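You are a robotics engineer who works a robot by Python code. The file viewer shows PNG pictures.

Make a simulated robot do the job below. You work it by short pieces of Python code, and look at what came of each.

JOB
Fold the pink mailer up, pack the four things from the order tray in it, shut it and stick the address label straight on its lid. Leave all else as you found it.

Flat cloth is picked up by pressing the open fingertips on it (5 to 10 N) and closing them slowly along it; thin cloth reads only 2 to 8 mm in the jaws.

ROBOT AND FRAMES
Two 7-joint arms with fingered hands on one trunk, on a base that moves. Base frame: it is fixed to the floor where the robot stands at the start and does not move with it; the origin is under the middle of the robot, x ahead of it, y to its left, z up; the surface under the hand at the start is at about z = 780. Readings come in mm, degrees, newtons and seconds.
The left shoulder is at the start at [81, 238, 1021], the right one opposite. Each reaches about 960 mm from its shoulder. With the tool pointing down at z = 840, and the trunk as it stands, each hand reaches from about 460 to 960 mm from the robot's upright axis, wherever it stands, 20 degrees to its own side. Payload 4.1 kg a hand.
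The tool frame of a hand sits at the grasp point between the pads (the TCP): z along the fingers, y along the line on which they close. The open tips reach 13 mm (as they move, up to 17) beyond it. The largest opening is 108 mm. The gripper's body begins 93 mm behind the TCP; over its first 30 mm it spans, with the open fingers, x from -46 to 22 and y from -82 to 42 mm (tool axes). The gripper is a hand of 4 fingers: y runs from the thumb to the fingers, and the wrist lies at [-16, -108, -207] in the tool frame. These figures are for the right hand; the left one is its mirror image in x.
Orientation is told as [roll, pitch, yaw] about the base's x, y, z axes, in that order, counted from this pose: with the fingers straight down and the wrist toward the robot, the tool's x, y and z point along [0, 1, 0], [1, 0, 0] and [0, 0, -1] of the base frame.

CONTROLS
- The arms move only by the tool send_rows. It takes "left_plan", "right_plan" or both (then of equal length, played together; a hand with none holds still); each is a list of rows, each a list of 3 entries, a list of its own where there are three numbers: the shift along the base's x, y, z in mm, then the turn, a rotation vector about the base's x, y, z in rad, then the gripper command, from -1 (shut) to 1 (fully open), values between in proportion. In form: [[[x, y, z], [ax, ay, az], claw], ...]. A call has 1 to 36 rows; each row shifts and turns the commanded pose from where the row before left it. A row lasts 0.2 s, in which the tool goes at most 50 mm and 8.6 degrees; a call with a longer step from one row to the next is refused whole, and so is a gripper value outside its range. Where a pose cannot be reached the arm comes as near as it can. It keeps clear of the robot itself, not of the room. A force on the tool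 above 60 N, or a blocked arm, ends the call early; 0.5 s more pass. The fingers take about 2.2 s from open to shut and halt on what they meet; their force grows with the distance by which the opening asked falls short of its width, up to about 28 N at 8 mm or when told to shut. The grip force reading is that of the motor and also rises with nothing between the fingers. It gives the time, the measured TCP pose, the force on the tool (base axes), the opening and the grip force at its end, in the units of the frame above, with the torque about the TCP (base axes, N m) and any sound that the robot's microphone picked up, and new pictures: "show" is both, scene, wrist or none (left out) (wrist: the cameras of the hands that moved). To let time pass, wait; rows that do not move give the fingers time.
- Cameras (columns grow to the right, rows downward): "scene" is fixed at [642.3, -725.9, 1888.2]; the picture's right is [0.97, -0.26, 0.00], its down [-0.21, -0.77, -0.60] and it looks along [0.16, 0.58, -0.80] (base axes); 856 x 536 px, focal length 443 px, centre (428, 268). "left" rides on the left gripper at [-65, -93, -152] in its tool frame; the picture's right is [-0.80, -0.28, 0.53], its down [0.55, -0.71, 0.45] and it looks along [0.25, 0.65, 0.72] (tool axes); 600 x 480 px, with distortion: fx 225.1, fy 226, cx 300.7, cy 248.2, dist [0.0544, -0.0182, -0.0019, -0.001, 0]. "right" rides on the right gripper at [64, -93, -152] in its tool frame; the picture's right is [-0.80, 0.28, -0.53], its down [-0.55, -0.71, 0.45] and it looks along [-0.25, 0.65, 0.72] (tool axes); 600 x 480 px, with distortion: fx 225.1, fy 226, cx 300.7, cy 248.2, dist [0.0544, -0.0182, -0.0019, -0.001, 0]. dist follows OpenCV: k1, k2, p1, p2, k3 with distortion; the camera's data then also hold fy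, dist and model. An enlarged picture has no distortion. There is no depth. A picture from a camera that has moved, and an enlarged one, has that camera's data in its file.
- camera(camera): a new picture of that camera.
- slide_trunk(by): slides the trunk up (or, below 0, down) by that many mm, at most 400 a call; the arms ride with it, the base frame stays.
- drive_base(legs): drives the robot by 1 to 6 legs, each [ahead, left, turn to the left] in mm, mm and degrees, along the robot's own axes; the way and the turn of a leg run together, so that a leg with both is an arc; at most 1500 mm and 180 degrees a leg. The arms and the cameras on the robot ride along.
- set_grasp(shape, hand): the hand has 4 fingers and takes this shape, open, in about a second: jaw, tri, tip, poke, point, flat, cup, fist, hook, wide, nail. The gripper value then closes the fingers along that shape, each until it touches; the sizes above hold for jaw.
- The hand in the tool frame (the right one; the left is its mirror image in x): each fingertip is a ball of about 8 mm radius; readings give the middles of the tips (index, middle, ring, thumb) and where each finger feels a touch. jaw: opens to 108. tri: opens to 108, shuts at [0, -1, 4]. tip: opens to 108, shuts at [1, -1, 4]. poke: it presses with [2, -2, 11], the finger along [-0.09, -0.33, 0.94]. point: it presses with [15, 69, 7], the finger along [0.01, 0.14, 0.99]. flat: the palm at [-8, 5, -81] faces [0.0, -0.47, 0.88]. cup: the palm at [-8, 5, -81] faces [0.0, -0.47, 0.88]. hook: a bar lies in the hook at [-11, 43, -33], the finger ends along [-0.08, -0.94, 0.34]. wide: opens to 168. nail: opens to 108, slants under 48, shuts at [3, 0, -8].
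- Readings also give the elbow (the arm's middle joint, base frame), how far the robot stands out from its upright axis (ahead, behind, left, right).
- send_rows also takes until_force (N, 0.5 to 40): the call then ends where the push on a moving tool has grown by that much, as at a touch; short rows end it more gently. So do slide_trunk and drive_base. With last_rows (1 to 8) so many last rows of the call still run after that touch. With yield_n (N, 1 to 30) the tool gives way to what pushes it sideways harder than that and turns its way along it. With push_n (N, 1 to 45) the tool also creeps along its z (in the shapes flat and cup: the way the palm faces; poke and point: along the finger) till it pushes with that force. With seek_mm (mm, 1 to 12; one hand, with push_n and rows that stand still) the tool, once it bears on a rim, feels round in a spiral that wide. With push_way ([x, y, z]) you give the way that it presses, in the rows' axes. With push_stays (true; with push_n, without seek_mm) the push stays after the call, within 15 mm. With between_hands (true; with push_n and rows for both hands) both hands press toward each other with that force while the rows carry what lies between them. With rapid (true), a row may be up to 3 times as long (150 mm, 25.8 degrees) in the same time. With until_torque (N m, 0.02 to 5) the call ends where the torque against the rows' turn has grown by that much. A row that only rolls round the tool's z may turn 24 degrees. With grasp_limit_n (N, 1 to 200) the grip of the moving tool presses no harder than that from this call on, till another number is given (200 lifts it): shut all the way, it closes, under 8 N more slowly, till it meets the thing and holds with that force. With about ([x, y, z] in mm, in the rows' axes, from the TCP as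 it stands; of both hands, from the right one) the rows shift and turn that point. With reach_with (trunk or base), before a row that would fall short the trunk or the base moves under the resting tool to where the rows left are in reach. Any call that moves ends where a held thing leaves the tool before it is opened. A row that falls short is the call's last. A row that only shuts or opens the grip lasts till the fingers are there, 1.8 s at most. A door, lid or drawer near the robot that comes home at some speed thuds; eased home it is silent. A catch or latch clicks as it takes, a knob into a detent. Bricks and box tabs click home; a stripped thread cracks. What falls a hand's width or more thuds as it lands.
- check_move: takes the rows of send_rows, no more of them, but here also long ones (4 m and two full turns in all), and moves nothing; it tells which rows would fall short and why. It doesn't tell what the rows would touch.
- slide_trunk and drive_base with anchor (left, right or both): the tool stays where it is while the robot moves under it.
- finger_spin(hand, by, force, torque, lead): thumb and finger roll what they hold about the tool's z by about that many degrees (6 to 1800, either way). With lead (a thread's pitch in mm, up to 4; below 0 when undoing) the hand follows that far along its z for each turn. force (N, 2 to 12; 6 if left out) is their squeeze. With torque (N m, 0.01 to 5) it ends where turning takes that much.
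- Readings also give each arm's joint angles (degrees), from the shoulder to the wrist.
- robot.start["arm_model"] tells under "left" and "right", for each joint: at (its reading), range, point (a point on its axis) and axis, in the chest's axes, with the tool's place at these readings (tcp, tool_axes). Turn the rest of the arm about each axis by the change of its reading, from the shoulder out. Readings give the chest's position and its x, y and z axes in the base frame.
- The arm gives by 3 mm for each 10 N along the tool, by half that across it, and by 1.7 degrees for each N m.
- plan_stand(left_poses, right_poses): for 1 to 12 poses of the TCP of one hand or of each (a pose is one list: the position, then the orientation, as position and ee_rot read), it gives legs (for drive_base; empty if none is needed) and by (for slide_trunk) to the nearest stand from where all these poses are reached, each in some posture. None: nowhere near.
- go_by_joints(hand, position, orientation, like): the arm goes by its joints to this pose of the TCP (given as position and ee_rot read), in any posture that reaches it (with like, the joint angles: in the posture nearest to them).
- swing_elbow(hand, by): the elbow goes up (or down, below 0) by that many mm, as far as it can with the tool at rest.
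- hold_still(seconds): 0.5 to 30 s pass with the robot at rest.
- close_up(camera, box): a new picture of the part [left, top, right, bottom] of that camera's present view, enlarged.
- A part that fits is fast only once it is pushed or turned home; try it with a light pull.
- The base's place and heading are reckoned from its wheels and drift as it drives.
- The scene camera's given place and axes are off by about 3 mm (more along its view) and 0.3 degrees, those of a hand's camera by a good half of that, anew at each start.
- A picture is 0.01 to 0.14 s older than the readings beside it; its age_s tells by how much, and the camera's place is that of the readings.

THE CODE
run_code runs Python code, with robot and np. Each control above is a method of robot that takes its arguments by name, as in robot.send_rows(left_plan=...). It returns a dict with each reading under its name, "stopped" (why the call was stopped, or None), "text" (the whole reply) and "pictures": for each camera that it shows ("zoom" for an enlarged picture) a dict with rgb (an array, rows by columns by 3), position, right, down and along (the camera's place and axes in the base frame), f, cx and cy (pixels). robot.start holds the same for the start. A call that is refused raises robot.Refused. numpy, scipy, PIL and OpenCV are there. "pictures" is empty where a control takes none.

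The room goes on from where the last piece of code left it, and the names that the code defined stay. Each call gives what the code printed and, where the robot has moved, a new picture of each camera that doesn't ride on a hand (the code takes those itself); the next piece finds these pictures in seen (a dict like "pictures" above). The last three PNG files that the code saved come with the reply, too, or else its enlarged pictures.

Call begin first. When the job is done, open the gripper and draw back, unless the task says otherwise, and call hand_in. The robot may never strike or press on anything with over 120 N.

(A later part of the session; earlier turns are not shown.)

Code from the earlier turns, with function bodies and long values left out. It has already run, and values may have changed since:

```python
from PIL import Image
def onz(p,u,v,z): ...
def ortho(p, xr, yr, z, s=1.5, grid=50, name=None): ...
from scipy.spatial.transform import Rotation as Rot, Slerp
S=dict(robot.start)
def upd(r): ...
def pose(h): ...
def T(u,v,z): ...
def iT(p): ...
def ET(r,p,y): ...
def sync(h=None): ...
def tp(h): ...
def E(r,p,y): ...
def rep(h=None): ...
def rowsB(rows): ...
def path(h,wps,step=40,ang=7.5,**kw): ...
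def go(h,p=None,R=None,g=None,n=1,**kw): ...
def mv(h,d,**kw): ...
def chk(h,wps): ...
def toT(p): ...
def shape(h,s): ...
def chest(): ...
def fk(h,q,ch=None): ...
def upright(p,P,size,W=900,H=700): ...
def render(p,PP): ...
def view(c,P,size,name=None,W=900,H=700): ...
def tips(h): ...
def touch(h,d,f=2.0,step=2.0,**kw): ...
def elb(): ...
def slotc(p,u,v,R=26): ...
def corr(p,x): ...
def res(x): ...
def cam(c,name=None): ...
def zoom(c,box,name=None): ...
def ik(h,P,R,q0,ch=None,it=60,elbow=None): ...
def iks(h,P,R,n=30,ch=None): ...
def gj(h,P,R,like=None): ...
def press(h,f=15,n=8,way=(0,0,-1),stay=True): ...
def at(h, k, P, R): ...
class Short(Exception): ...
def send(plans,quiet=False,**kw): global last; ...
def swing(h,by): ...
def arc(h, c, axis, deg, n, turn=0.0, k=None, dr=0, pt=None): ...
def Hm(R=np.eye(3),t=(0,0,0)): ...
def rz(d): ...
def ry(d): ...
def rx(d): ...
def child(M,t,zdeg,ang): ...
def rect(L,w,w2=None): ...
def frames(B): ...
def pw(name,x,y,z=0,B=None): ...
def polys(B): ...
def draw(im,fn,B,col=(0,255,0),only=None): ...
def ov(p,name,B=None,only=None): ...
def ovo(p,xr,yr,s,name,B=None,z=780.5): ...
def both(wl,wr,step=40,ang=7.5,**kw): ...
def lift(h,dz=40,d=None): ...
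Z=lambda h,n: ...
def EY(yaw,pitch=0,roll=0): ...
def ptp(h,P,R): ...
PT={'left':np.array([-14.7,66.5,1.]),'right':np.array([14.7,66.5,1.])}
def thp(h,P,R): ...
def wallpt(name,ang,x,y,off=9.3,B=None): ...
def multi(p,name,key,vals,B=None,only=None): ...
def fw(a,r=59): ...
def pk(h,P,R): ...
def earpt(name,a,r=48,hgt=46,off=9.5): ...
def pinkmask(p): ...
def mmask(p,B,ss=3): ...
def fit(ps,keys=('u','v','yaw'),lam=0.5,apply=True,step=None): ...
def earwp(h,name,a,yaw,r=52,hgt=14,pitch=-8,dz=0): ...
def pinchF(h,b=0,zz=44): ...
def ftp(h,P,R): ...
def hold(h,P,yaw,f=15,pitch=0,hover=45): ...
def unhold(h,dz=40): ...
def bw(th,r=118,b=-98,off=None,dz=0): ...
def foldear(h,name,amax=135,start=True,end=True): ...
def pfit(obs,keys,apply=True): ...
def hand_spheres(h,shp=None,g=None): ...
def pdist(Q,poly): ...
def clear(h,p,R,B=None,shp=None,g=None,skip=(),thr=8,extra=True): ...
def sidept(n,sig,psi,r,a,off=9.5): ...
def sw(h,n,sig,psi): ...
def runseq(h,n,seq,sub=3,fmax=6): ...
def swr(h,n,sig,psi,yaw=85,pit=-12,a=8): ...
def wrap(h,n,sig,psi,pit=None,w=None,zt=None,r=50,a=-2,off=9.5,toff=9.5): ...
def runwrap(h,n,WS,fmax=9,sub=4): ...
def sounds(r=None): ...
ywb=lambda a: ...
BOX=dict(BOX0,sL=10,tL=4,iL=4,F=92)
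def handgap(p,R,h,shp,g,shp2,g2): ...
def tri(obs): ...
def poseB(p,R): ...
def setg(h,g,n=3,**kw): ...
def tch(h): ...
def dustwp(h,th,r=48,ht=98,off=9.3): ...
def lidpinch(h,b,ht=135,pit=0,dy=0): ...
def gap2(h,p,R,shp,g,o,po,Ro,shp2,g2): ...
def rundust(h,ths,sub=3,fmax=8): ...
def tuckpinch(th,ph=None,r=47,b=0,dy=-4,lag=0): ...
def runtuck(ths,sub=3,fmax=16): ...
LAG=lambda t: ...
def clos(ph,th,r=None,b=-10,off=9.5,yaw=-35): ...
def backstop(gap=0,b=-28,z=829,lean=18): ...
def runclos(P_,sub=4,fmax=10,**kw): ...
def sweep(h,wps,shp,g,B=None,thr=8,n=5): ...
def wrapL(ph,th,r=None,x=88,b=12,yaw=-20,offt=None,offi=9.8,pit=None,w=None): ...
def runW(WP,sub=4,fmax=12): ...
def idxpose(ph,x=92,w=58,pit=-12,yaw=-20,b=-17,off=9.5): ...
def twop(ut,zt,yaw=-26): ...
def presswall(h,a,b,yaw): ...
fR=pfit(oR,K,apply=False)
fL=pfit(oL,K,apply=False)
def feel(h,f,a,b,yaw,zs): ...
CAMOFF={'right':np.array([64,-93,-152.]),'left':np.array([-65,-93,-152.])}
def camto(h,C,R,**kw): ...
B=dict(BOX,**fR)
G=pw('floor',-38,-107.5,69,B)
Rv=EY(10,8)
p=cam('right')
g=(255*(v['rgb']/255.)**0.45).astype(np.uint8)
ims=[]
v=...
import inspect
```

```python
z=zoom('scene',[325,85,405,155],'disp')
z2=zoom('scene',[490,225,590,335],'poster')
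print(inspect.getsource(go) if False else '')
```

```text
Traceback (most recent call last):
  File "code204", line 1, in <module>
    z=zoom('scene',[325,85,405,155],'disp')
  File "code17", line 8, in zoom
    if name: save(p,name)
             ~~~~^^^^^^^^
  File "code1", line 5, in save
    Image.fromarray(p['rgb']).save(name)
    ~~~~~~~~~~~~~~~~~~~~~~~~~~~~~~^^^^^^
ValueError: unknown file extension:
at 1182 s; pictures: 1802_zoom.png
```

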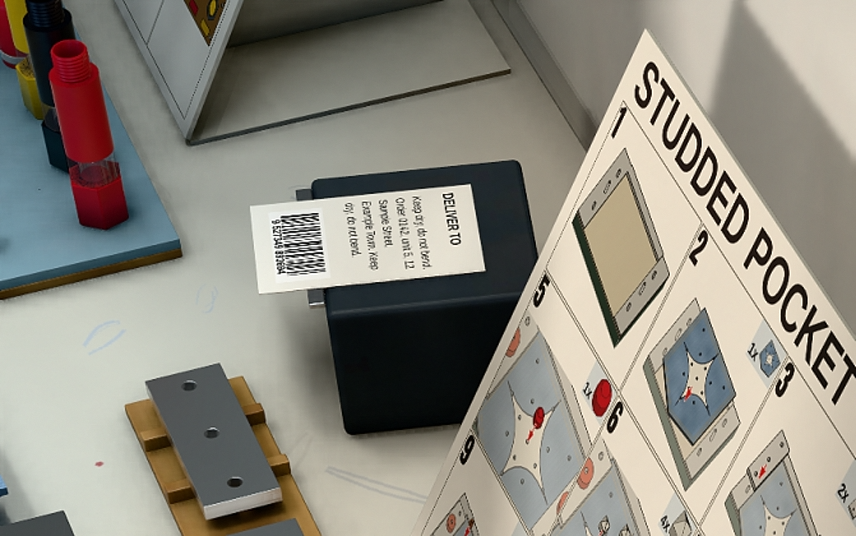

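```python
zd=zoom('scene',[335,95,385,145],'disp.png')
z2=zoom('scene',[495,225,610,335],'poster.png')
z3=zoom('scene',[320,370,450,490],'box.png')
for k in ('position','right','down','along','f','cx','cy'): print(k, zd[k])
```

```text
position [ 537.22 -808.63 1889.57]
right [ 0.92 -0.39  0.  ]
down [-0.31 -0.74 -0.6 ]
along [ 0.24  0.55 -0.8 ]
f 4751.1
cx 1157.0
cy 1854.6
at 1182 s; pictures: disp.png, poster.png, box.png
```

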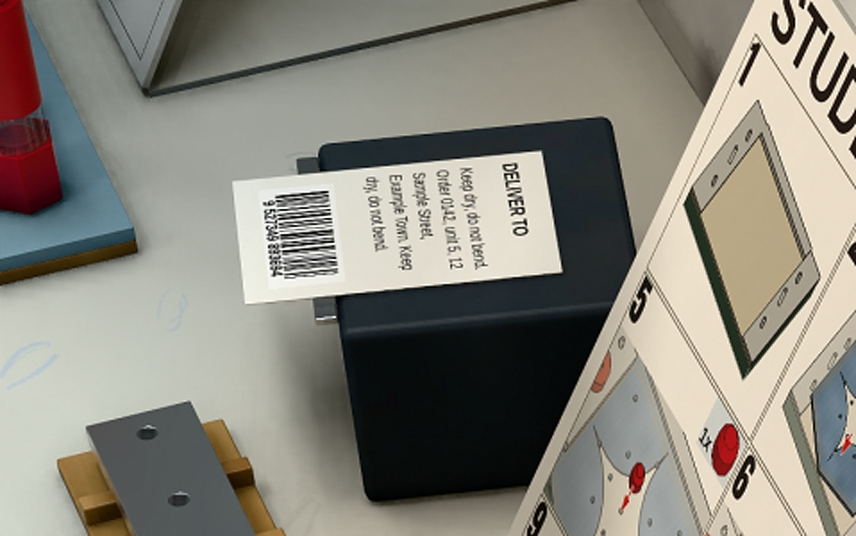

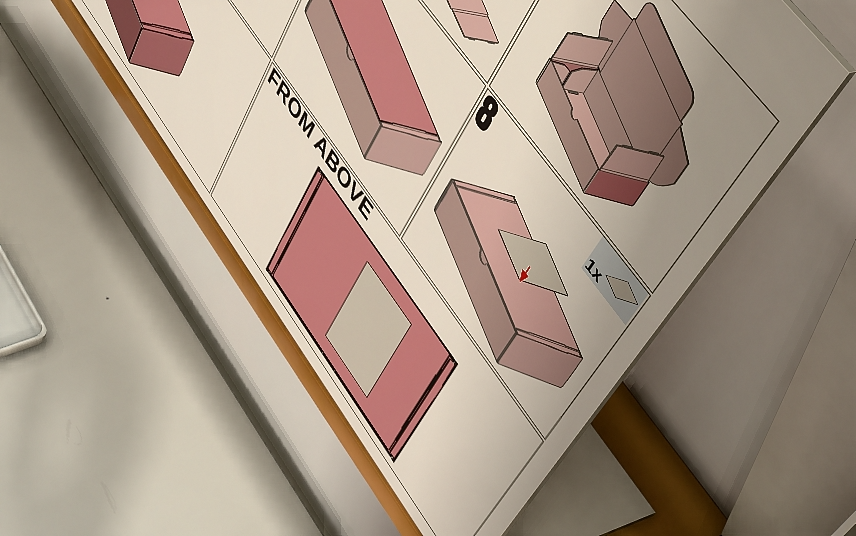

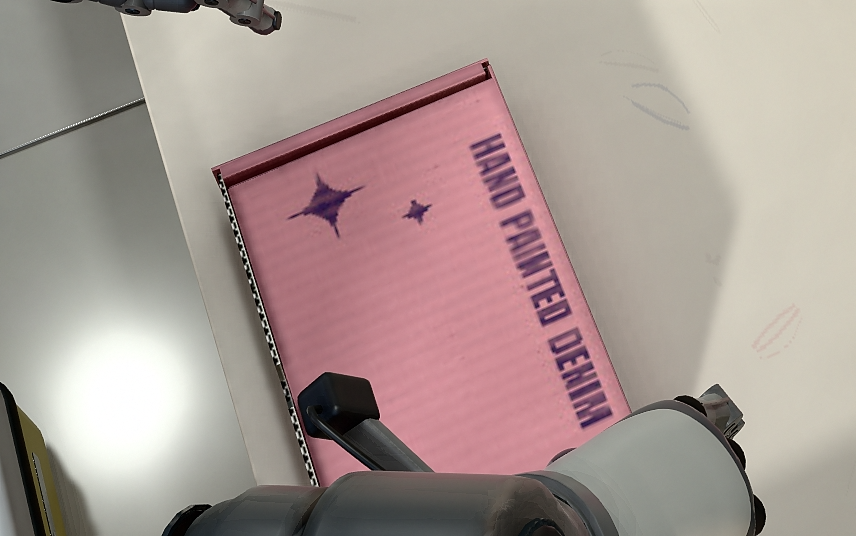

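```python
for z in (860,880,900):
    P=[onz(zd,*c,z) for c in [(232,181),(542,150),(562,272),(245,303)]]
    print(z,[np.round(p[:2]) for p in P], [round(np.linalg.norm(P[i]-P[(i+1)%4]),1) for i in range(4)])
print('disp foot', onz(zd,368,500,779))
for z in (860,880,900): print(z,onz(zd,345,340,z), onz(zd,322,143,z), onz(zd,608,118,z))
sc=cam('scene')
o=ortho(sc,(400,1100),(150,1250),779,s=0.9,name='o.png')
```

```text
860 [array([829., 731.]), array([940., 706.]), array([922., 632.]), array([812., 658.])] [np.float64(113.7), np.float64(75.7), np.float64(113.3), np.float64(74.8)]
880 [array([823., 701.]), array([932., 676.]), array([915., 604.]), array([807., 630.])] [np.float64(111.5), np.float64(74.2), np.float64(111.1), np.float64(73.3)]
900 [array([817., 671.]), array([924., 647.]), array([907., 576.]), array([801., 601.])] [np.float64(109.3), np.float64(72.8), np.float64(108.9), np.float64(71.9)]
disp foot [841.36 640.25 779.  ]
860 [838.58 623.79 860.  ] [866.12 741.28 860.  ] [968.66 715.65 860.  ]
880 [832.73 595.97 880.  ] [859.73 711.17 880.  ] [960.28 686.04 880.  ]
900 [826.87 568.14 900.  ] [853.34 681.06 900.  ] [951.9  656.43 900.  ]
at 1182 s; pictures: o.png
```

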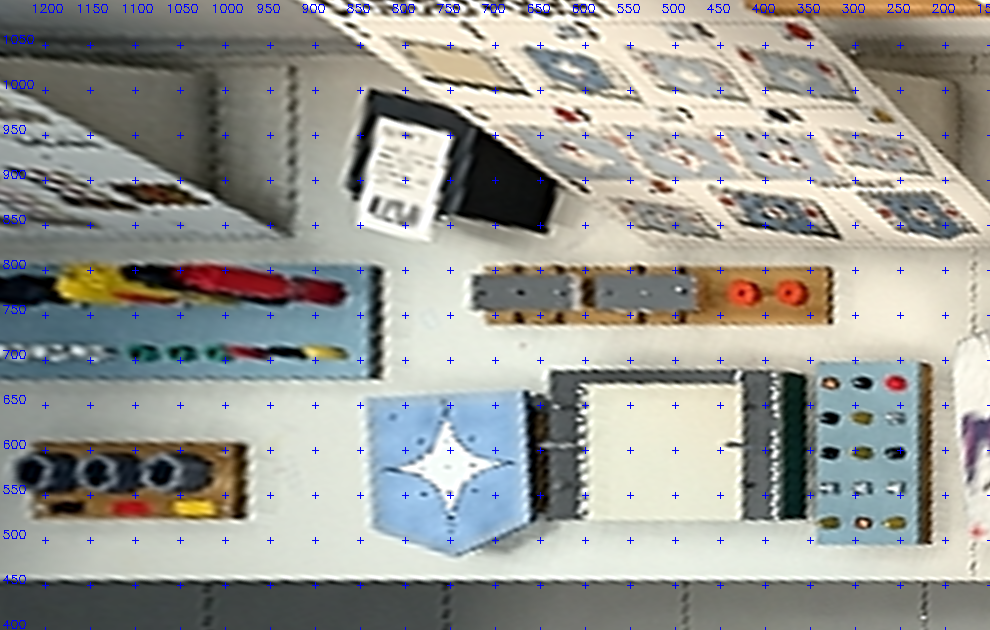

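```python
def PU(yaw,d=0,roll=0):
    c,s=np.cos(np.radians(d)),np.sin(np.radians(d))
    M=np.array([[0,-1,0],[-s,0,-c],[c,0,-s]],float).T
    Rz=Rot.from_euler('z',yaw,degrees=True).as_matrix()
    return Rz@M@Rot.from_euler('z',roll,degrees=True).as_matrix()
print(np.linalg.det(PU(0)), chest())
```

```text
1.0 (array([ -19.58, -339.03, 1123.8 ]), array([[ 1.,  0.,  0.],
       [-0.,  1., -0.],
       [-0.,  0.,  1.]]))
at 1182 s; pictures: none, as the robot has not moved
```

```python
def show_iks(h,P,R,ch,k=3,n=25):
    o=iks(h,P,R,n,ch)
    print(h,np.round(P),len(o))
    for m,q,el in o[:k]: print('   m%.0f'%m,q.round(0).astype(int).tolist(),'elb',el.round(0))
I3=np.eye(3)
print('dispenser')
show_iks('left',[832,693,858],PU(-12.8,0),(np.array([60,520,1124.]),I3))
show_iks('left',[832,693,858],PU(-12.8,0),(np.array([0,520,1124.]),I3))
show_iks('right',[832,693,858],PU(-12.8,0),(np.array([30,950,1124.]),I3))
print('box')
for d in (0,20,40):
    show_iks('left',[515,-533,880],PU(0,d),(np.array([-20,-339,1124.]),I3))
    show_iks('right',[515,-533,880],PU(0,d),(np.array([-20,-339,1124.]),I3))
```

```text
dispenser
left [832 693 858] 17
   m41 [39, 39, -49, 103, 15, -59, -126] elb [385. 954. 909.]
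   m41 [52, 50, -71, 103, 15, -52, -106] elb [417. 988. 995.]
   m35 [34, 33, -39, 102, 14, -63, -137] elb [370. 923. 870.]
left [832 693 858] 14
   m54 [66, 49, -88, 90, 18, -40, -95] elb [ 401.  960. 1058.]
   m53 [53, 44, -66, 91, 20, -47, -115] elb [377. 954. 984.]
   m46 [47, 38, -54, 90, 20, -52, -126] elb [363. 936. 940.]
right [832 693 858] 10
   m48 [60, 48, -79, 95, 16, -67, -85] elb [ 416.  501. 1024.]
   m43 [43, 36, -50, 93, 6, -72, -108] elb [379. 538. 915.]
   m17 [78, 49, -88, 85, -147, 58, 91] elb [ 451.  524. 1126.]
box
left [ 515 -533  880] 6
   m7 [71, -2, -89, 100, 17, -108, -68] elb [ 399. -222.  984.]
   m6 [66, -3, -86, 99, 12, -109, -74] elb [ 385. -220.  957.]
   m3 [76, -2, -74, 93, -161, 106, 96] elb [ 411. -231. 1023.]
right [ 515 -533  880] 5
   m5 [97, 48, -116, 139, -158, 84, 130] elb [ 409. -731. 1226.]
   m4 [92, 51, -111, 140, -158, 85, 125] elb [ 401. -754. 1206.]
   m3 [59, 59, -72, 141, -161, 91, 93] elb [ 332. -843. 1063.]
left [ 515 -533  880] 9
   m22 [87, 2, -75, 85, -129, 93, 98] elb [ 430. -227. 1100.]
   m17 [83, 1, -70, 86, -135, 98, 94] elb [ 427. -223. 1070.]
   m15 [81, 2, -83, 103, 46, -100, -65] elb [ 426. -214. 1053.]
right [ 515 -533  880] 4
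   m13 [112, 51, -124, 131, -131, 55, 119] elb [ 381. -721. 1315.]
   m13 [83, 62, -89, 131, -129, 74, 96] elb [ 358. -823. 1184.]
   m13 [82, 63, -87, 131, -129, 75, 95] elb [ 356. -825. 1179.]
left [ 515 -533  880] 5
   m27 [118, 4, -112, 74, -65, 54, 84] elb [ 392. -272. 1277.]
   m21 [84, 3, -66, 74, -114, 94, 84] elb [ 432. -217. 1085.]
   m19 [83, 4, -73, 97, 67, -96, -74] elb [ 433. -206. 1074.]
right [ 515 -533  880] 3
   m26 [92, 63, -97, 118, -99, 65, 76] elb [ 356. -813. 1228.]
   m26 [64, 60, -60, 118, -108, 89, 70] elb [ 343. -838. 1094.]
   m1 [42, 45, -41, 139, 60, -114, -100] elb [ 312. -804.  946.]
at 1182 s; pictures: none, as the robot has not moved
```

```python
for px in [(12,205),(25,125),(0,300),(100,95),(0,250)]:
    print(px, onz(sc,*px,0).round(0))
mv('right',[0,0,50],quiet=True)
chk('right',[(np.array([500,-640,1040.]),EY(10,0),None)])
```

```text
(12, 205) [-990. 1868.    0.]
(25, 125) [-1002.  2716.     0.]
(0, 300) [-963. 1135.    0.]
(100, 95) [-529. 2916.    0.]
(0, 250) [-1008.  1504.     0.]
every row is in reach
right
at 1183 s; pictures: scene
```

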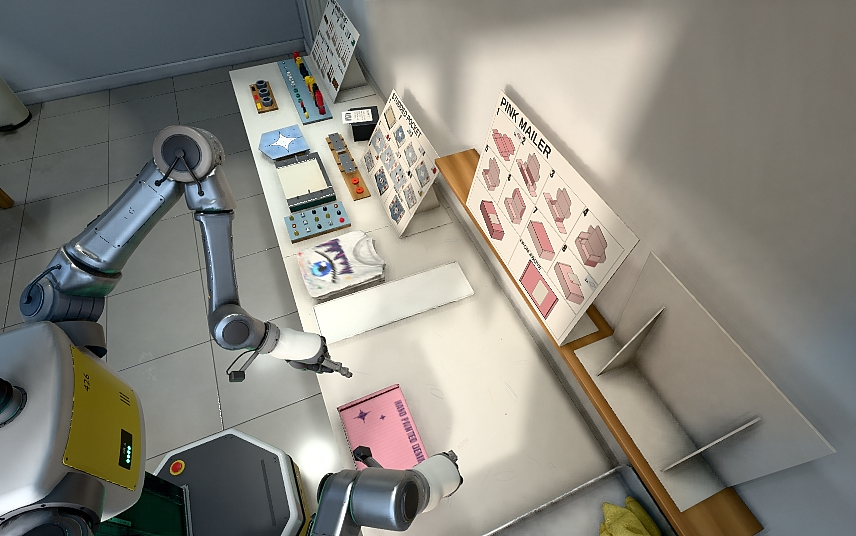

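```python
go('right',[520,-660,1040],EY(10,0))
BOX.update(u=559.8,v=-513.2,yaw=0.0); print(BOX)
G=pw('floor',-38,107.5,69,dict(BOX,**fL)); print(G)
R=EY(-10,8); P=G+[0,0,178]-R@CAMOFF['left']; print(P)
wps=[(P+[0,0,60],R,None),(P,R,None,2)]
sweep('left',wps,'point',None)
chk('left',wps)
```

```text
R p [ 521.  -658.7 1037.2] e [-0.1  0.1 10. ] F [-1.2 -0.1 -0.4] w 103.8 gf 0.1 q [78, 97, -68, 138, 74, -61, 58] so 671.0
{'u': 559.8, 'v': -513.2, 'yaw': 0.0, 'z': 781, 'tilt': 0, 'F': 92, 'B': 90, 'lid': 92, 'tuck': 88, 'dL': 97, 'dR': 95, 'eFL': 93, 'eFR': 90, 'eBL': 90, 'eBR': 90, 'sL': 90, 'sR': 90, 'tL': 90, 'tR': 90, 'iL': 90, 'iR': 90}
[ 521.38 -403.67  850.  ]
[ 602.53 -351.97  864.54]
every row is in reach
left
at 1184 s; pictures: scene
```

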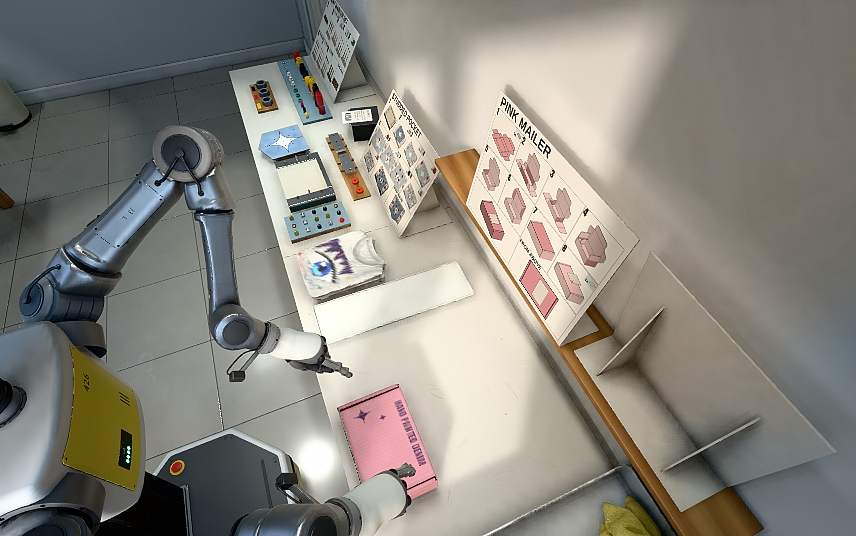

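```python
path('left',wps)
pl=cam('left','l.png'); print(pl['position'])
v1=view('left',G+[0,2,-10],70,'v1.png')
v2=view('left',G+[40,2,-10],190,'v2.png')
```

```text
L p [ 606.4 -351.   864. ] e [ 0.1  8.2 -9.6] F [-0.6 -0.3  0.1] w 0.0 gf 0.0 q [114, 32, -125, 110, 62, -40, 108] so 671.0
[ 527.72 -399.94 1023.7 ]
at 1186 s; pictures: scene, l.png, v1.png, v2.png
```

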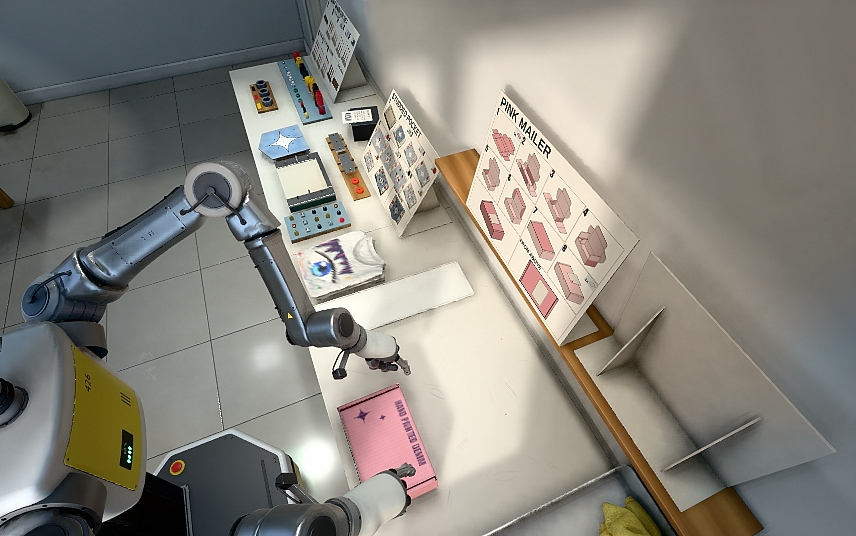

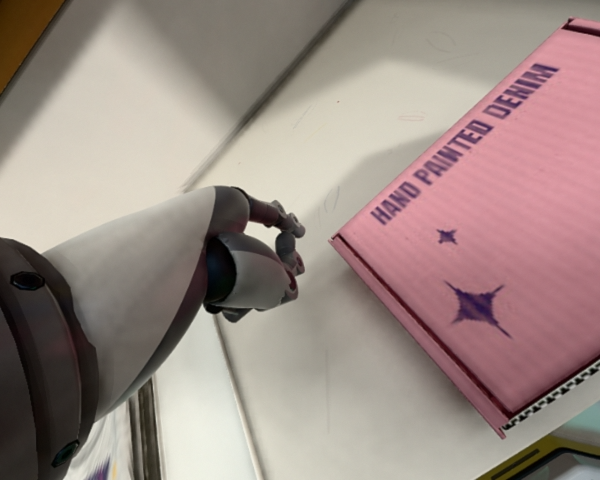

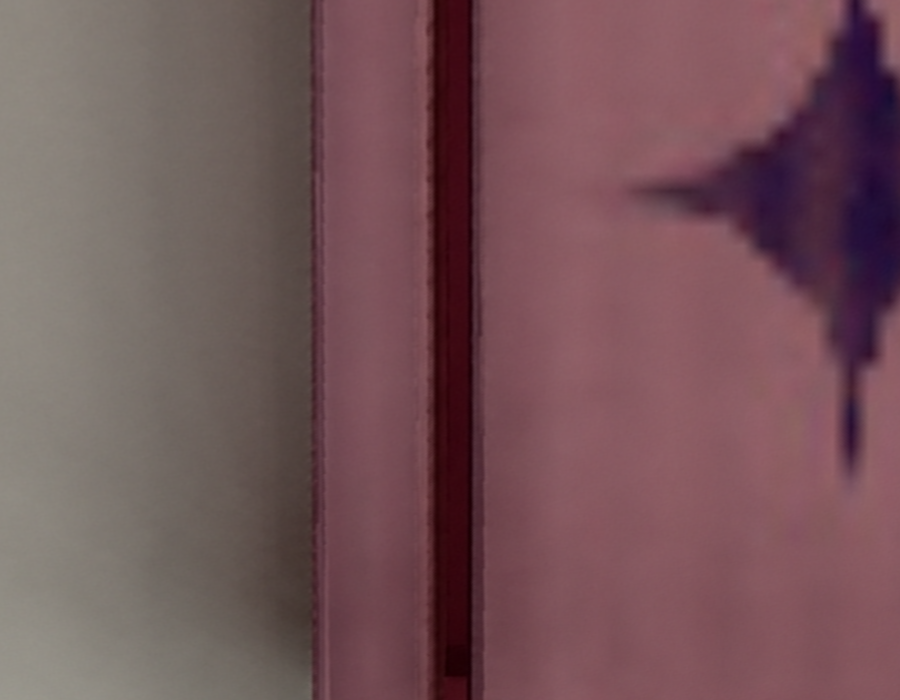

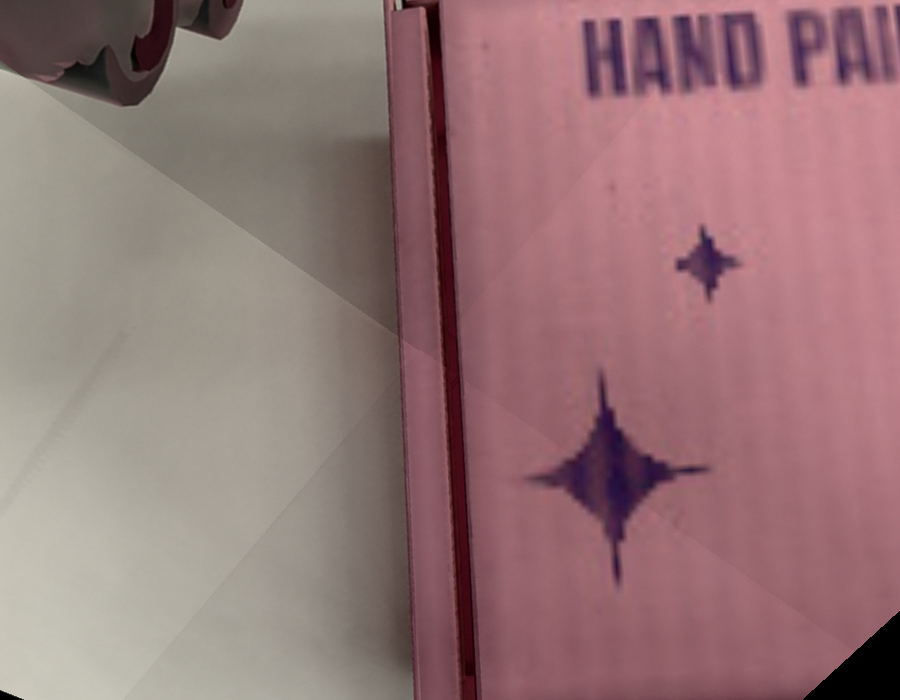

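```python
ims=[]
for dv in (-3.5,-3):
    mv('left',[0,dv,0],n=2,quiet=True)
    pl=cam('left'); print(pl['position'])
    v1=view('left',G+[0,0,-10],60,None,W=450,H=700); ims.append(v1 if isinstance(v1,np.ndarray) else v1['rgb'])
Image.fromarray(np.hstack(ims)).save('v1.png')
```

```text
[ 526.39 -404.5  1025.5 ]
[ 527.51 -408.8  1025.8 ]
at 1187 s; pictures: scene, v1.png
```

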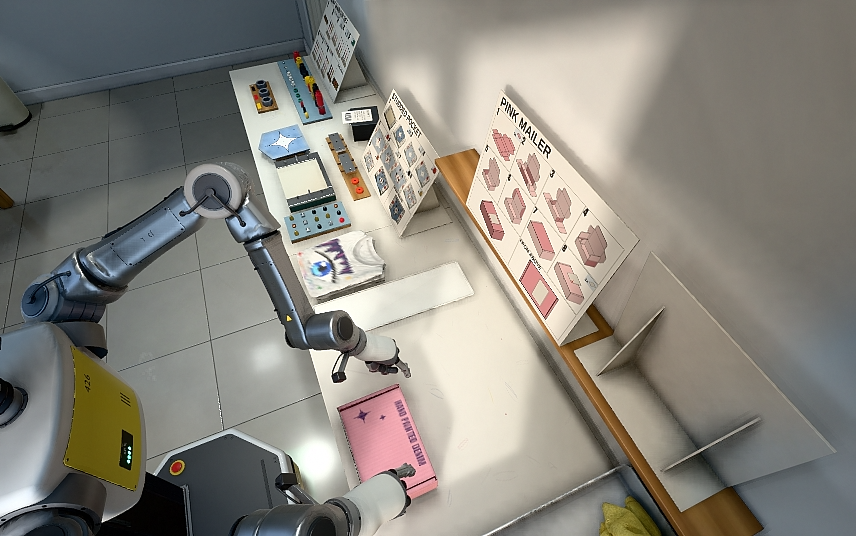

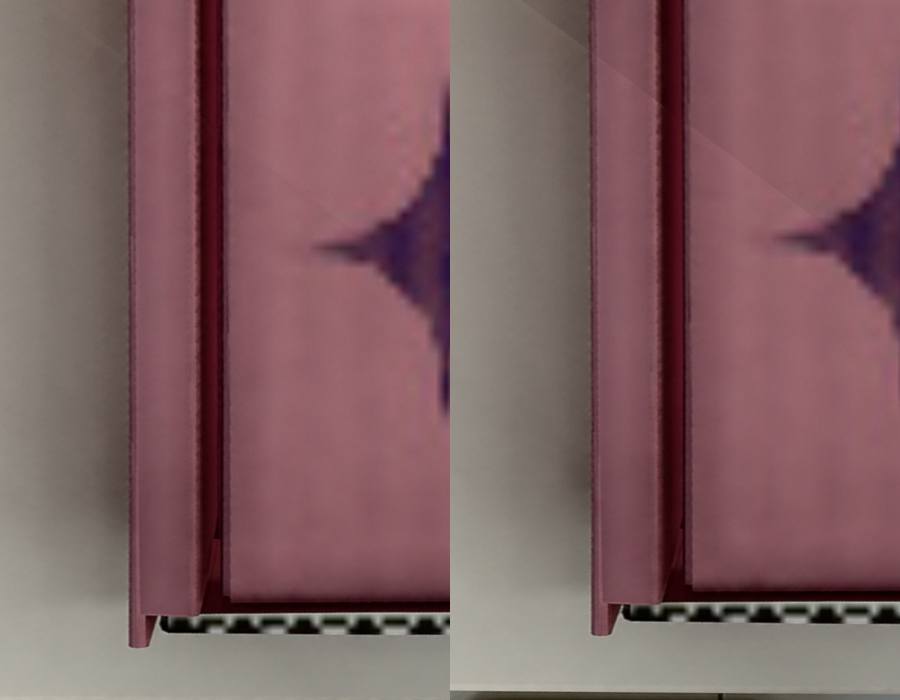

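```python
mv('left',[0,0,45],quiet=True)
print(PT)
feel('left',fL,0,114.0,-15,[864,862,860.5,859,857.5,856,854.5,853])
```

```text
{'left': array([-14.7,  66.5,   1. ]), 'right': array([14.7, 66.5,  1. ])}
864 [ 559.8 -397.4  868.3] [ 0.2 -0.1  0.1] [] None
862 [ 560.  -398.2  865.8] [-0.2  0.1  0.2] [] None
860.5 [ 559.  -396.3  865.4] [ 0.1 -0.4 -0.2] [] None
859 [ 559.1 -396.9  863.3] [ 0.1 -0.3 -0. ] [] None
857.5 [ 561.5 -397.   860. ] [-0.8  0.3  0.6] [] None
856 [ 558.6 -396.8  859.2] [0.3 0.4 1.1] ['left_touch: [[-15.8, 67.4, 5.9], -, -, -]'] None
854.5 [ 560.7 -396.4  858.2] [-0.2  0.   3.1] ['left_touch: [[-15.8, 68.5, 6.3], -, -, -]'] None
853 [ 560.9 -397.1  857.4] [-0.   0.6  4.4] ['left_touch: [[-14.5, 67.5, 4.7], -, -, -]'] None
  keys+ [] []
at 1198 s; pictures: scene
```

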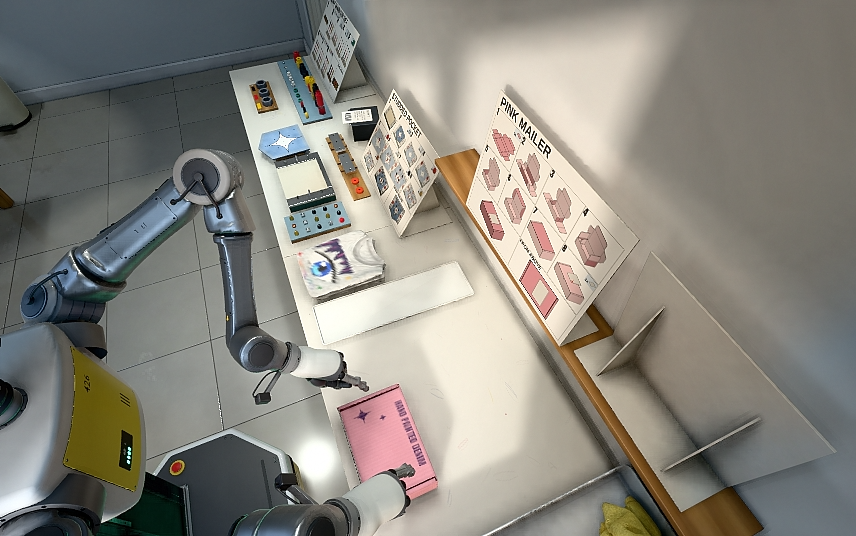

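```python
feel('left',fL,0,113.0,-15,[858,855,853,851.5,850,848.5,847])
```

```text
858 [ 560.7 -399.5  861.8] [ 0.4 -0.   0.1] [] None
855 [ 561.9 -400.   858. ] [0.1 0.2 1.8] ['left_touch: [[-15.5, 67.2, 5.5], -, -, -]'] None
853 [ 561.7 -398.8  860.3] [-1.1 -0.4  3.6] ['left_touch: [[-14.8, 68.1, 4.7], -, -, -]'] None
851.5 [ 561.8 -400.9  858.9] [-0.2  0.4  5. ] ['left_touch: [[-14.2, 67.4, 4.5], -, -, -]'] None
850 [ 562.9 -401.   856.7] [-0.9  0.2  5.9] ['left_touch: [[-13.9, 67.9, 3.8], -, -, -]'] None
!! off by left [ 2.1 -2.4  5.5]
848.5 [ 562.6 -401.1  856.4] [-0.9  0.   8.5] ['left_touch: [[-13.2, 68.5, 5.8], -, -, -]'] None
!! off by left [ 1.8 -2.1  7.2]
847 [ 563.3 -401.3  858. ] [-0.1 -0.3 10.6] ['left_touch: [[-13.8, 69.2, 3.5], -, -, -]'] None
  keys+ [] []
at 1208 s; pictures: scene
```

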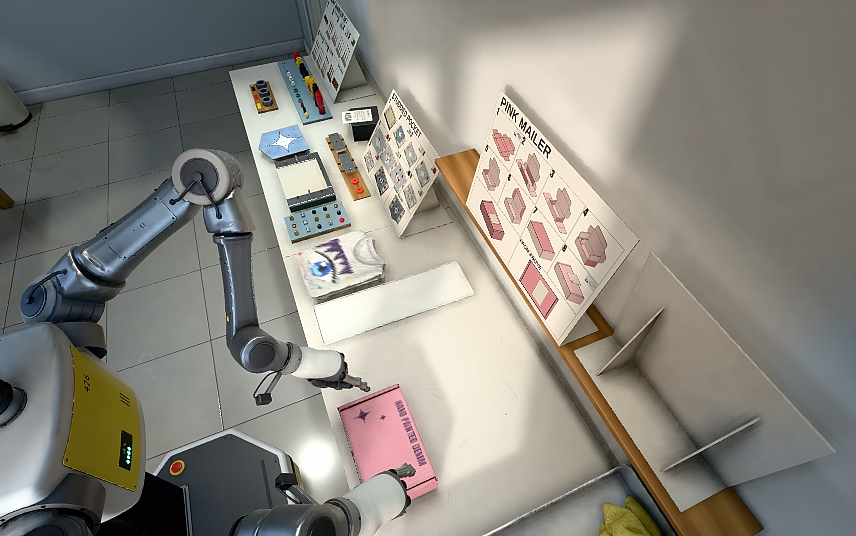

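```python
go('left',[540,-250,1050],EY(-10,-20))
shape('left','tri')
o=iks('left',[640,-110,1060],PU(-10,15),30)
for m,q,el in o[:6]: print(round(m),q.round(0),el.round(0))
```

```text
L p [ 539.5 -251.4 1052.4] e [  0.  -20.   -9.9] F [-0.9 -0.5  0.4] w 0.0 gf 0.0 q [128, 62, -127, 143, 30, -60, 124] so 670.0
left tri [[-8.6, 56.7, 5.1], [9.2, 58.3, 3.6], [26.5, -8.7, -59.9], [7.4, -56.9, 3.4]] None
32 [  66.   66.  -40.  110. -112.   83.   44.] [ 318.  187. 1131.]
32 [  65.   66.  -40.  110. -112.   83.   44.] [ 318.  187. 1129.]
12 [  52.   50.  -14.  111. -125.  103.   33.] [ 342.  140. 1020.]
12 [ 107.   77. -105.  132.   62.  -54. -101.] [ 277.  178. 1295.]
7 [  49.   45.  -22.  129.   51. -108. -129.] [341. 122. 986.]
3 [140. -13. 144. 109. -77. -60. 102.] [ 296. -354. 1337.]
at 1211 s; pictures: scene
```

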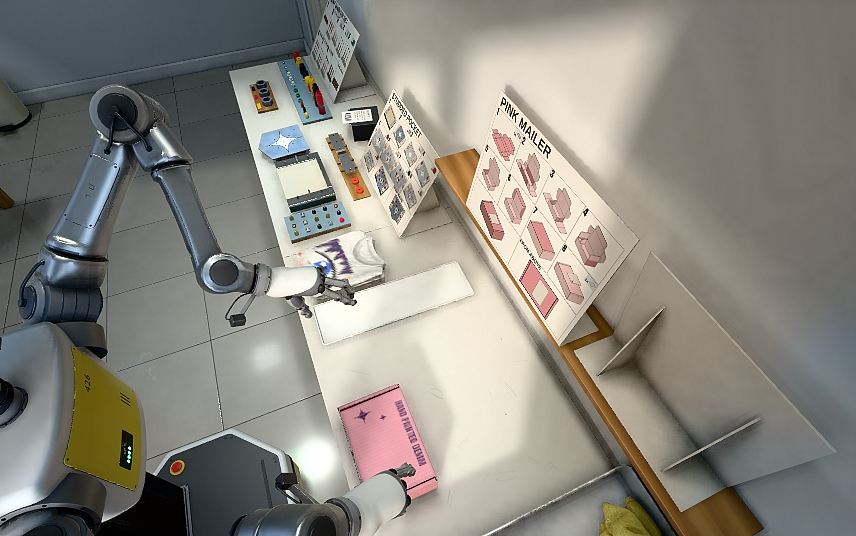

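```python
def bestA(h,P,R,ch,n=40,sel=lambda q:q[5]<0 and q[6]<0):
    o=[x for x in iks(h,P,R,n,ch) if sel(x[1])]
    return [(round(m),q.round(0).astype(int).tolist(),el.round(0).tolist()) for m,q,el in o[:2]]
for v in (-339,-420,-500):
  for zc in (1124,1250):
    for d in (10,35):
        print(v,zc,d,bestA('left',[515,-533,880],PU(0,d),(np.array([-40,v,zc]),I3)))
```

```text
-339 1124 10 [(26, [96, 3, -100, 103, 48, -88, -51], [409.0, -239.0, 1143.0]), (21, [119, -2, -116, 104, 62, -64, -35], [359.0, -305.0, 1262.0])]
-339 1124 35 [(28, [90, 6, -82, 97, 69, -87, -70], [419.0, -207.0, 1123.0]), (8, [71, -1, -65, 94, 50, -107, -82], [387.0, -218.0, 1000.0])]
-339 1250 10 [(20, [74, -3, -102, 89, 30, -88, -58], [382.0, -227.0, 1121.0]), (19, [85, -4, -110, 91, 39, -82, -48], [392.0, -252.0, 1180.0])]
-339 1250 35 [(21, [64, -2, -77, 86, 42, -94, -83], [364.0, -210.0, 1074.0]), (13, [50, -10, -64, 83, 25, -102, -97], [307.0, -233.0, 1011.0])]
-420 1124 10 [(27, [95, 13, -104, 117, 44, -88, -46], [427.0, -250.0, 1158.0]), (6, [65, 9, -81, 113, 22, -109, -76], [389.0, -219.0, 966.0])]
-420 1124 35 [(19, [80, 16, -76, 110, 62, -96, -72], [425.0, -207.0, 1072.0]), (15, [76, 14, -73, 110, 60, -100, -74], [420.0, -208.0, 1049.0])]
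-420 1250 10 [(29, [85, 6, -115, 105, 34, -82, -42], [417.0, -270.0, 1198.0]), (29, [85, 6, -115, 105, 34, -82, -42], [417.0, -270.0, 1199.0])]
-420 1250 35 [(25, [67, 12, -83, 102, 47, -90, -76], [396.0, -207.0, 1105.0]), (15, [55, 7, -73, 100, 37, -100, -87], [356.0, -215.0, 1038.0])]
-500 1124 10 [(17, [91, 25, -106, 127, 37, -90, -47], [432.0, -250.0, 1151.0]), (16, [103, 22, -116, 128, 41, -79, -36], [424.0, -290.0, 1225.0])]
-500 1124 35 [(22, [99, 30, -99, 122, 70, -70, -63], [424.0, -233.0, 1221.0]), (10, [67, 23, -68, 121, 56, -105, -78], [406.0, -214.0, 1013.0])]
-500 1250 10 [(25, [72, 20, -108, 114, 21, -90, -53], [409.0, -240.0, 1140.0]), (25, [71, 20, -107, 114, 20, -90, -54], [407.0, -237.0, 1133.0])]
-500 1250 35 [(30, [73, 25, -93, 114, 50, -82, -70], [413.0, -215.0, 1161.0]), (30, [94, 22, -115, 114, 57, -59, -54], [432.0, -273.0, 1289.0])]
at 1211 s; pictures: none, as the robot has not moved
```

```python
go('left',[620,-150,1080],EY(-10,-25),quiet=True)
print(bestA('left',[690,-110,1040],PU(-12,8),chest()))
gj('left',[690,-110,1040],PU(-12,8),like=[70,55,-70,115,35,-70,-110])
cam('left','l.png');
```

```text
[(19, [70, 70, -65, 125, 50, -66, -113], [308.0, 195.0, 1148.0]), (16, [118, 70, -131, 123, 39, -35, -83], [297.0, 139.0, 1332.0])]
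None
L p [ 688.7 -109.1 1036.5] e [ -0.8  82.  167.4] F [-0.2 -0.2 -1.4] w 103.3 gf 0.0 q [70, 70, -65, 126, 50, -66, -112] so 669.0
elbows [ 307.  197. 1144.] [ 164. -924. 1236.] [734.0, 289.0, 602.0, 669.0]
at 1217 s; pictures: scene, l.png
```

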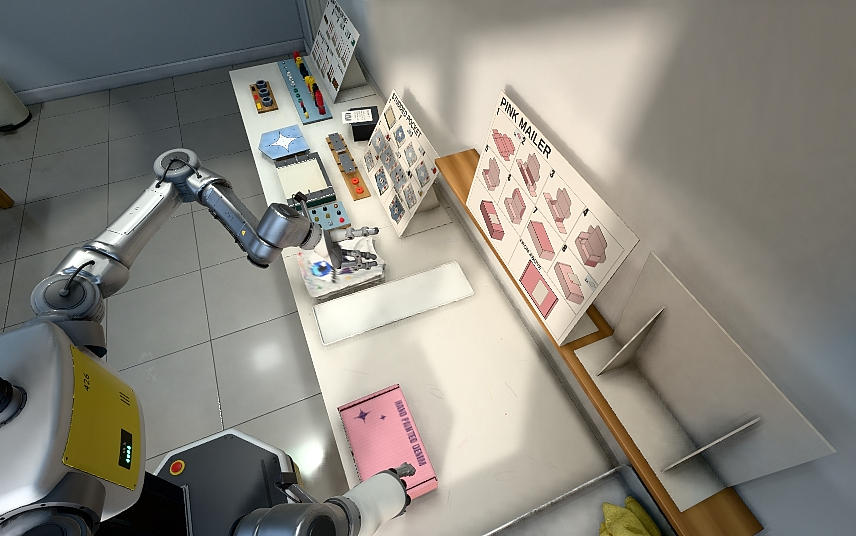

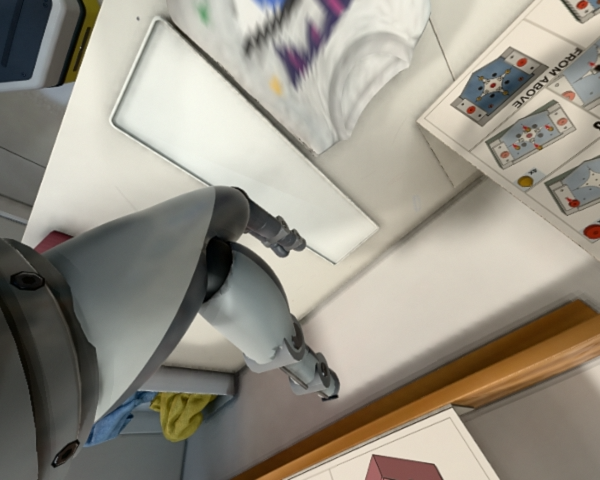

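```python
r=upd(robot.drive_base(legs=[[0,850,0]])); sync()
print(r['stopped'], r['robot x, y, heading'], chest()[0]); rep()
cam('left','l.png');
```

```text
None [-99.0, 500.4, 8.4] [ -26.71  512.54 1119.8 ]
L p [ 682.6  748.7 1038.8] e [  1.2  82.1 169.9] F [-0.6 -0.  -0.9] w 103.3 gf 0.0 q [69, 70, -65, 126, 50, -66, -112] so 667.0
R p [ 519.4  198.8 1038.1] e [-0.3  0.1 10.8] F [ 0.8  0.3 -0.1] w 103.8 gf 0.0 q [81, 97, -71, 138, 75, -61, 58] so 667.0
at 1221 s; pictures: scene, l.png
```

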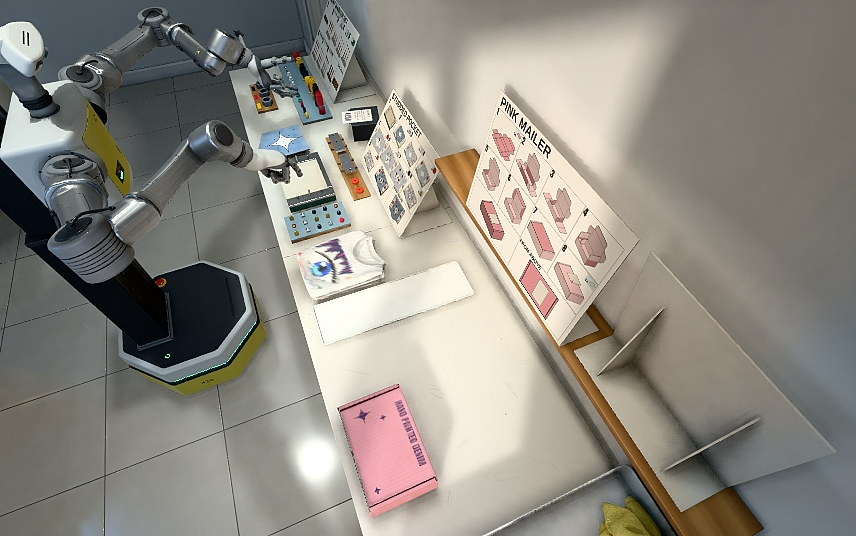

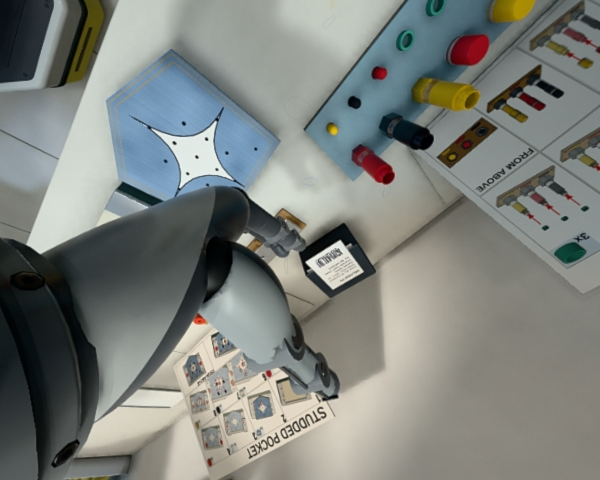

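```python
L0=np.array([876,682,858.])
a1=view('left',L0,220,'a1.png')
go('left',[800,690,990],PU(-12.8,8),quiet=True)
cam('left','l.png')
a2=view('left',L0,200,'a2.png')
rep('left')
```

```text
L p [797.1 685.8 988.8] e [ -2.8  82.1 164.3] F [0.4 0.4 0.2] w 103.3 gf 0.1 q [72, 52, -70, 100, 47, -60, -120] so 670.0
at 1223 s; pictures: scene, a1.png, l.png, a2.png
```

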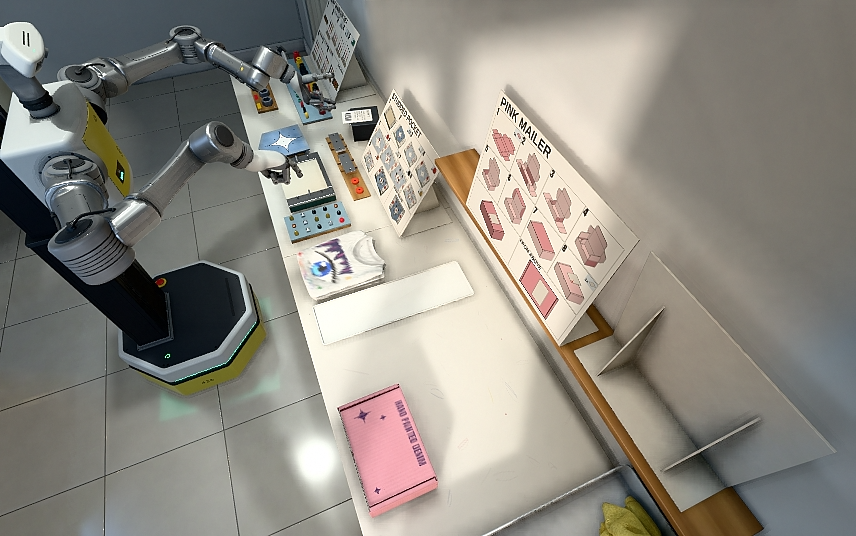

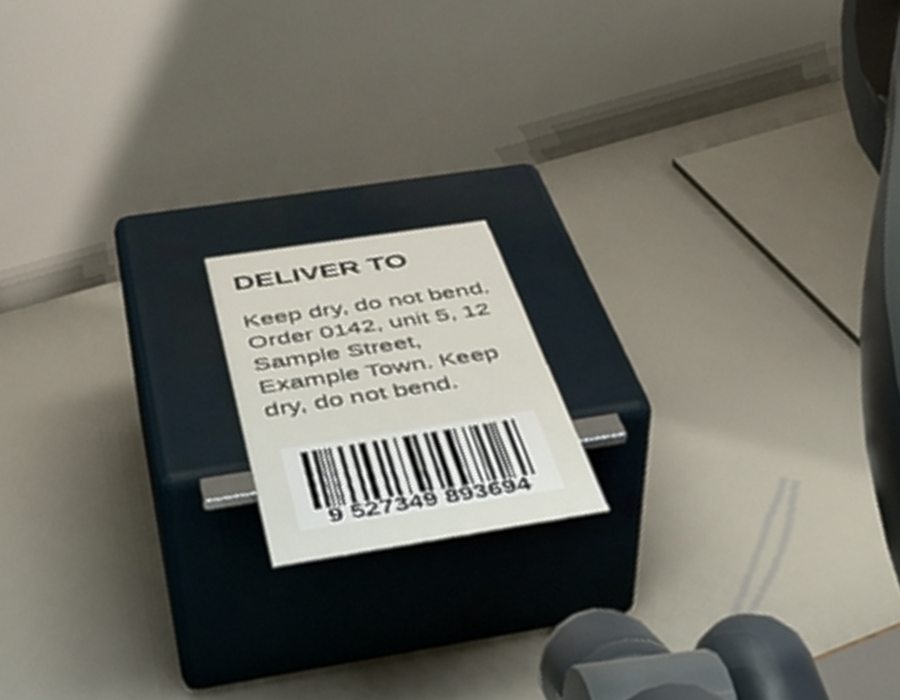

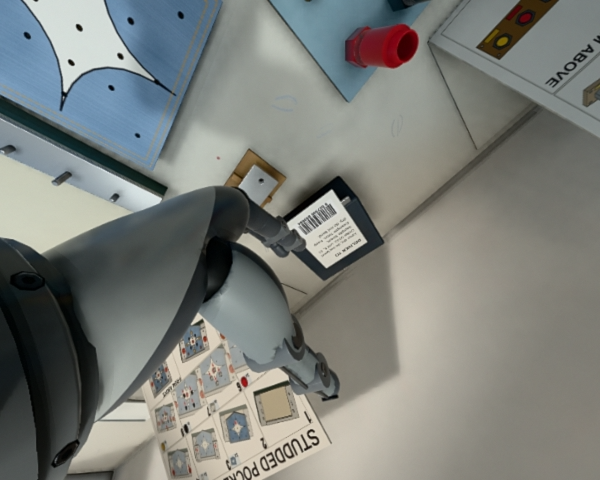

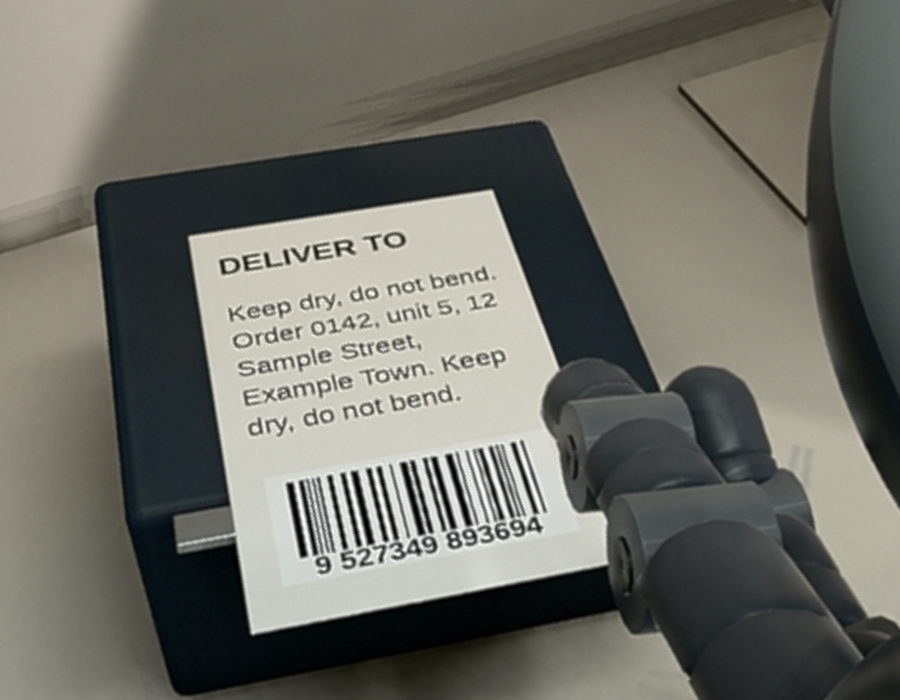

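```python
setg('left',-0.4,6,quiet=True)
go('left',[755,706,915],PU(-12.8,3),quiet=True); mv('left',[0,0,0],n=2)
cam('left','l.png')
a3=view('left',L0,190,'a3.png')
print(a1['position'],a2['position'],a3['position'])
print(S['left_fingertips'])
```

```text
L p [753.5 704.1 917. ] e [ -6.   86.8 161.4] F [-0.1  0.1 -0.6] w 32.2 gf 0.1 q [60, 55, -70, 108, 28, -56, -111] so 670.0
[ 559.96  837.07 1148.07] [ 677.81  777.98 1098.95] [ 625.24  796.56 1014.56]
[[-9.5, 23.9, 4.0], [9.1, 23.8, 4.3], [26.5, -8.7, -59.9], [1.6, -25.2, 2.7]]
at 1229 s; pictures: scene, l.png, a3.png
```

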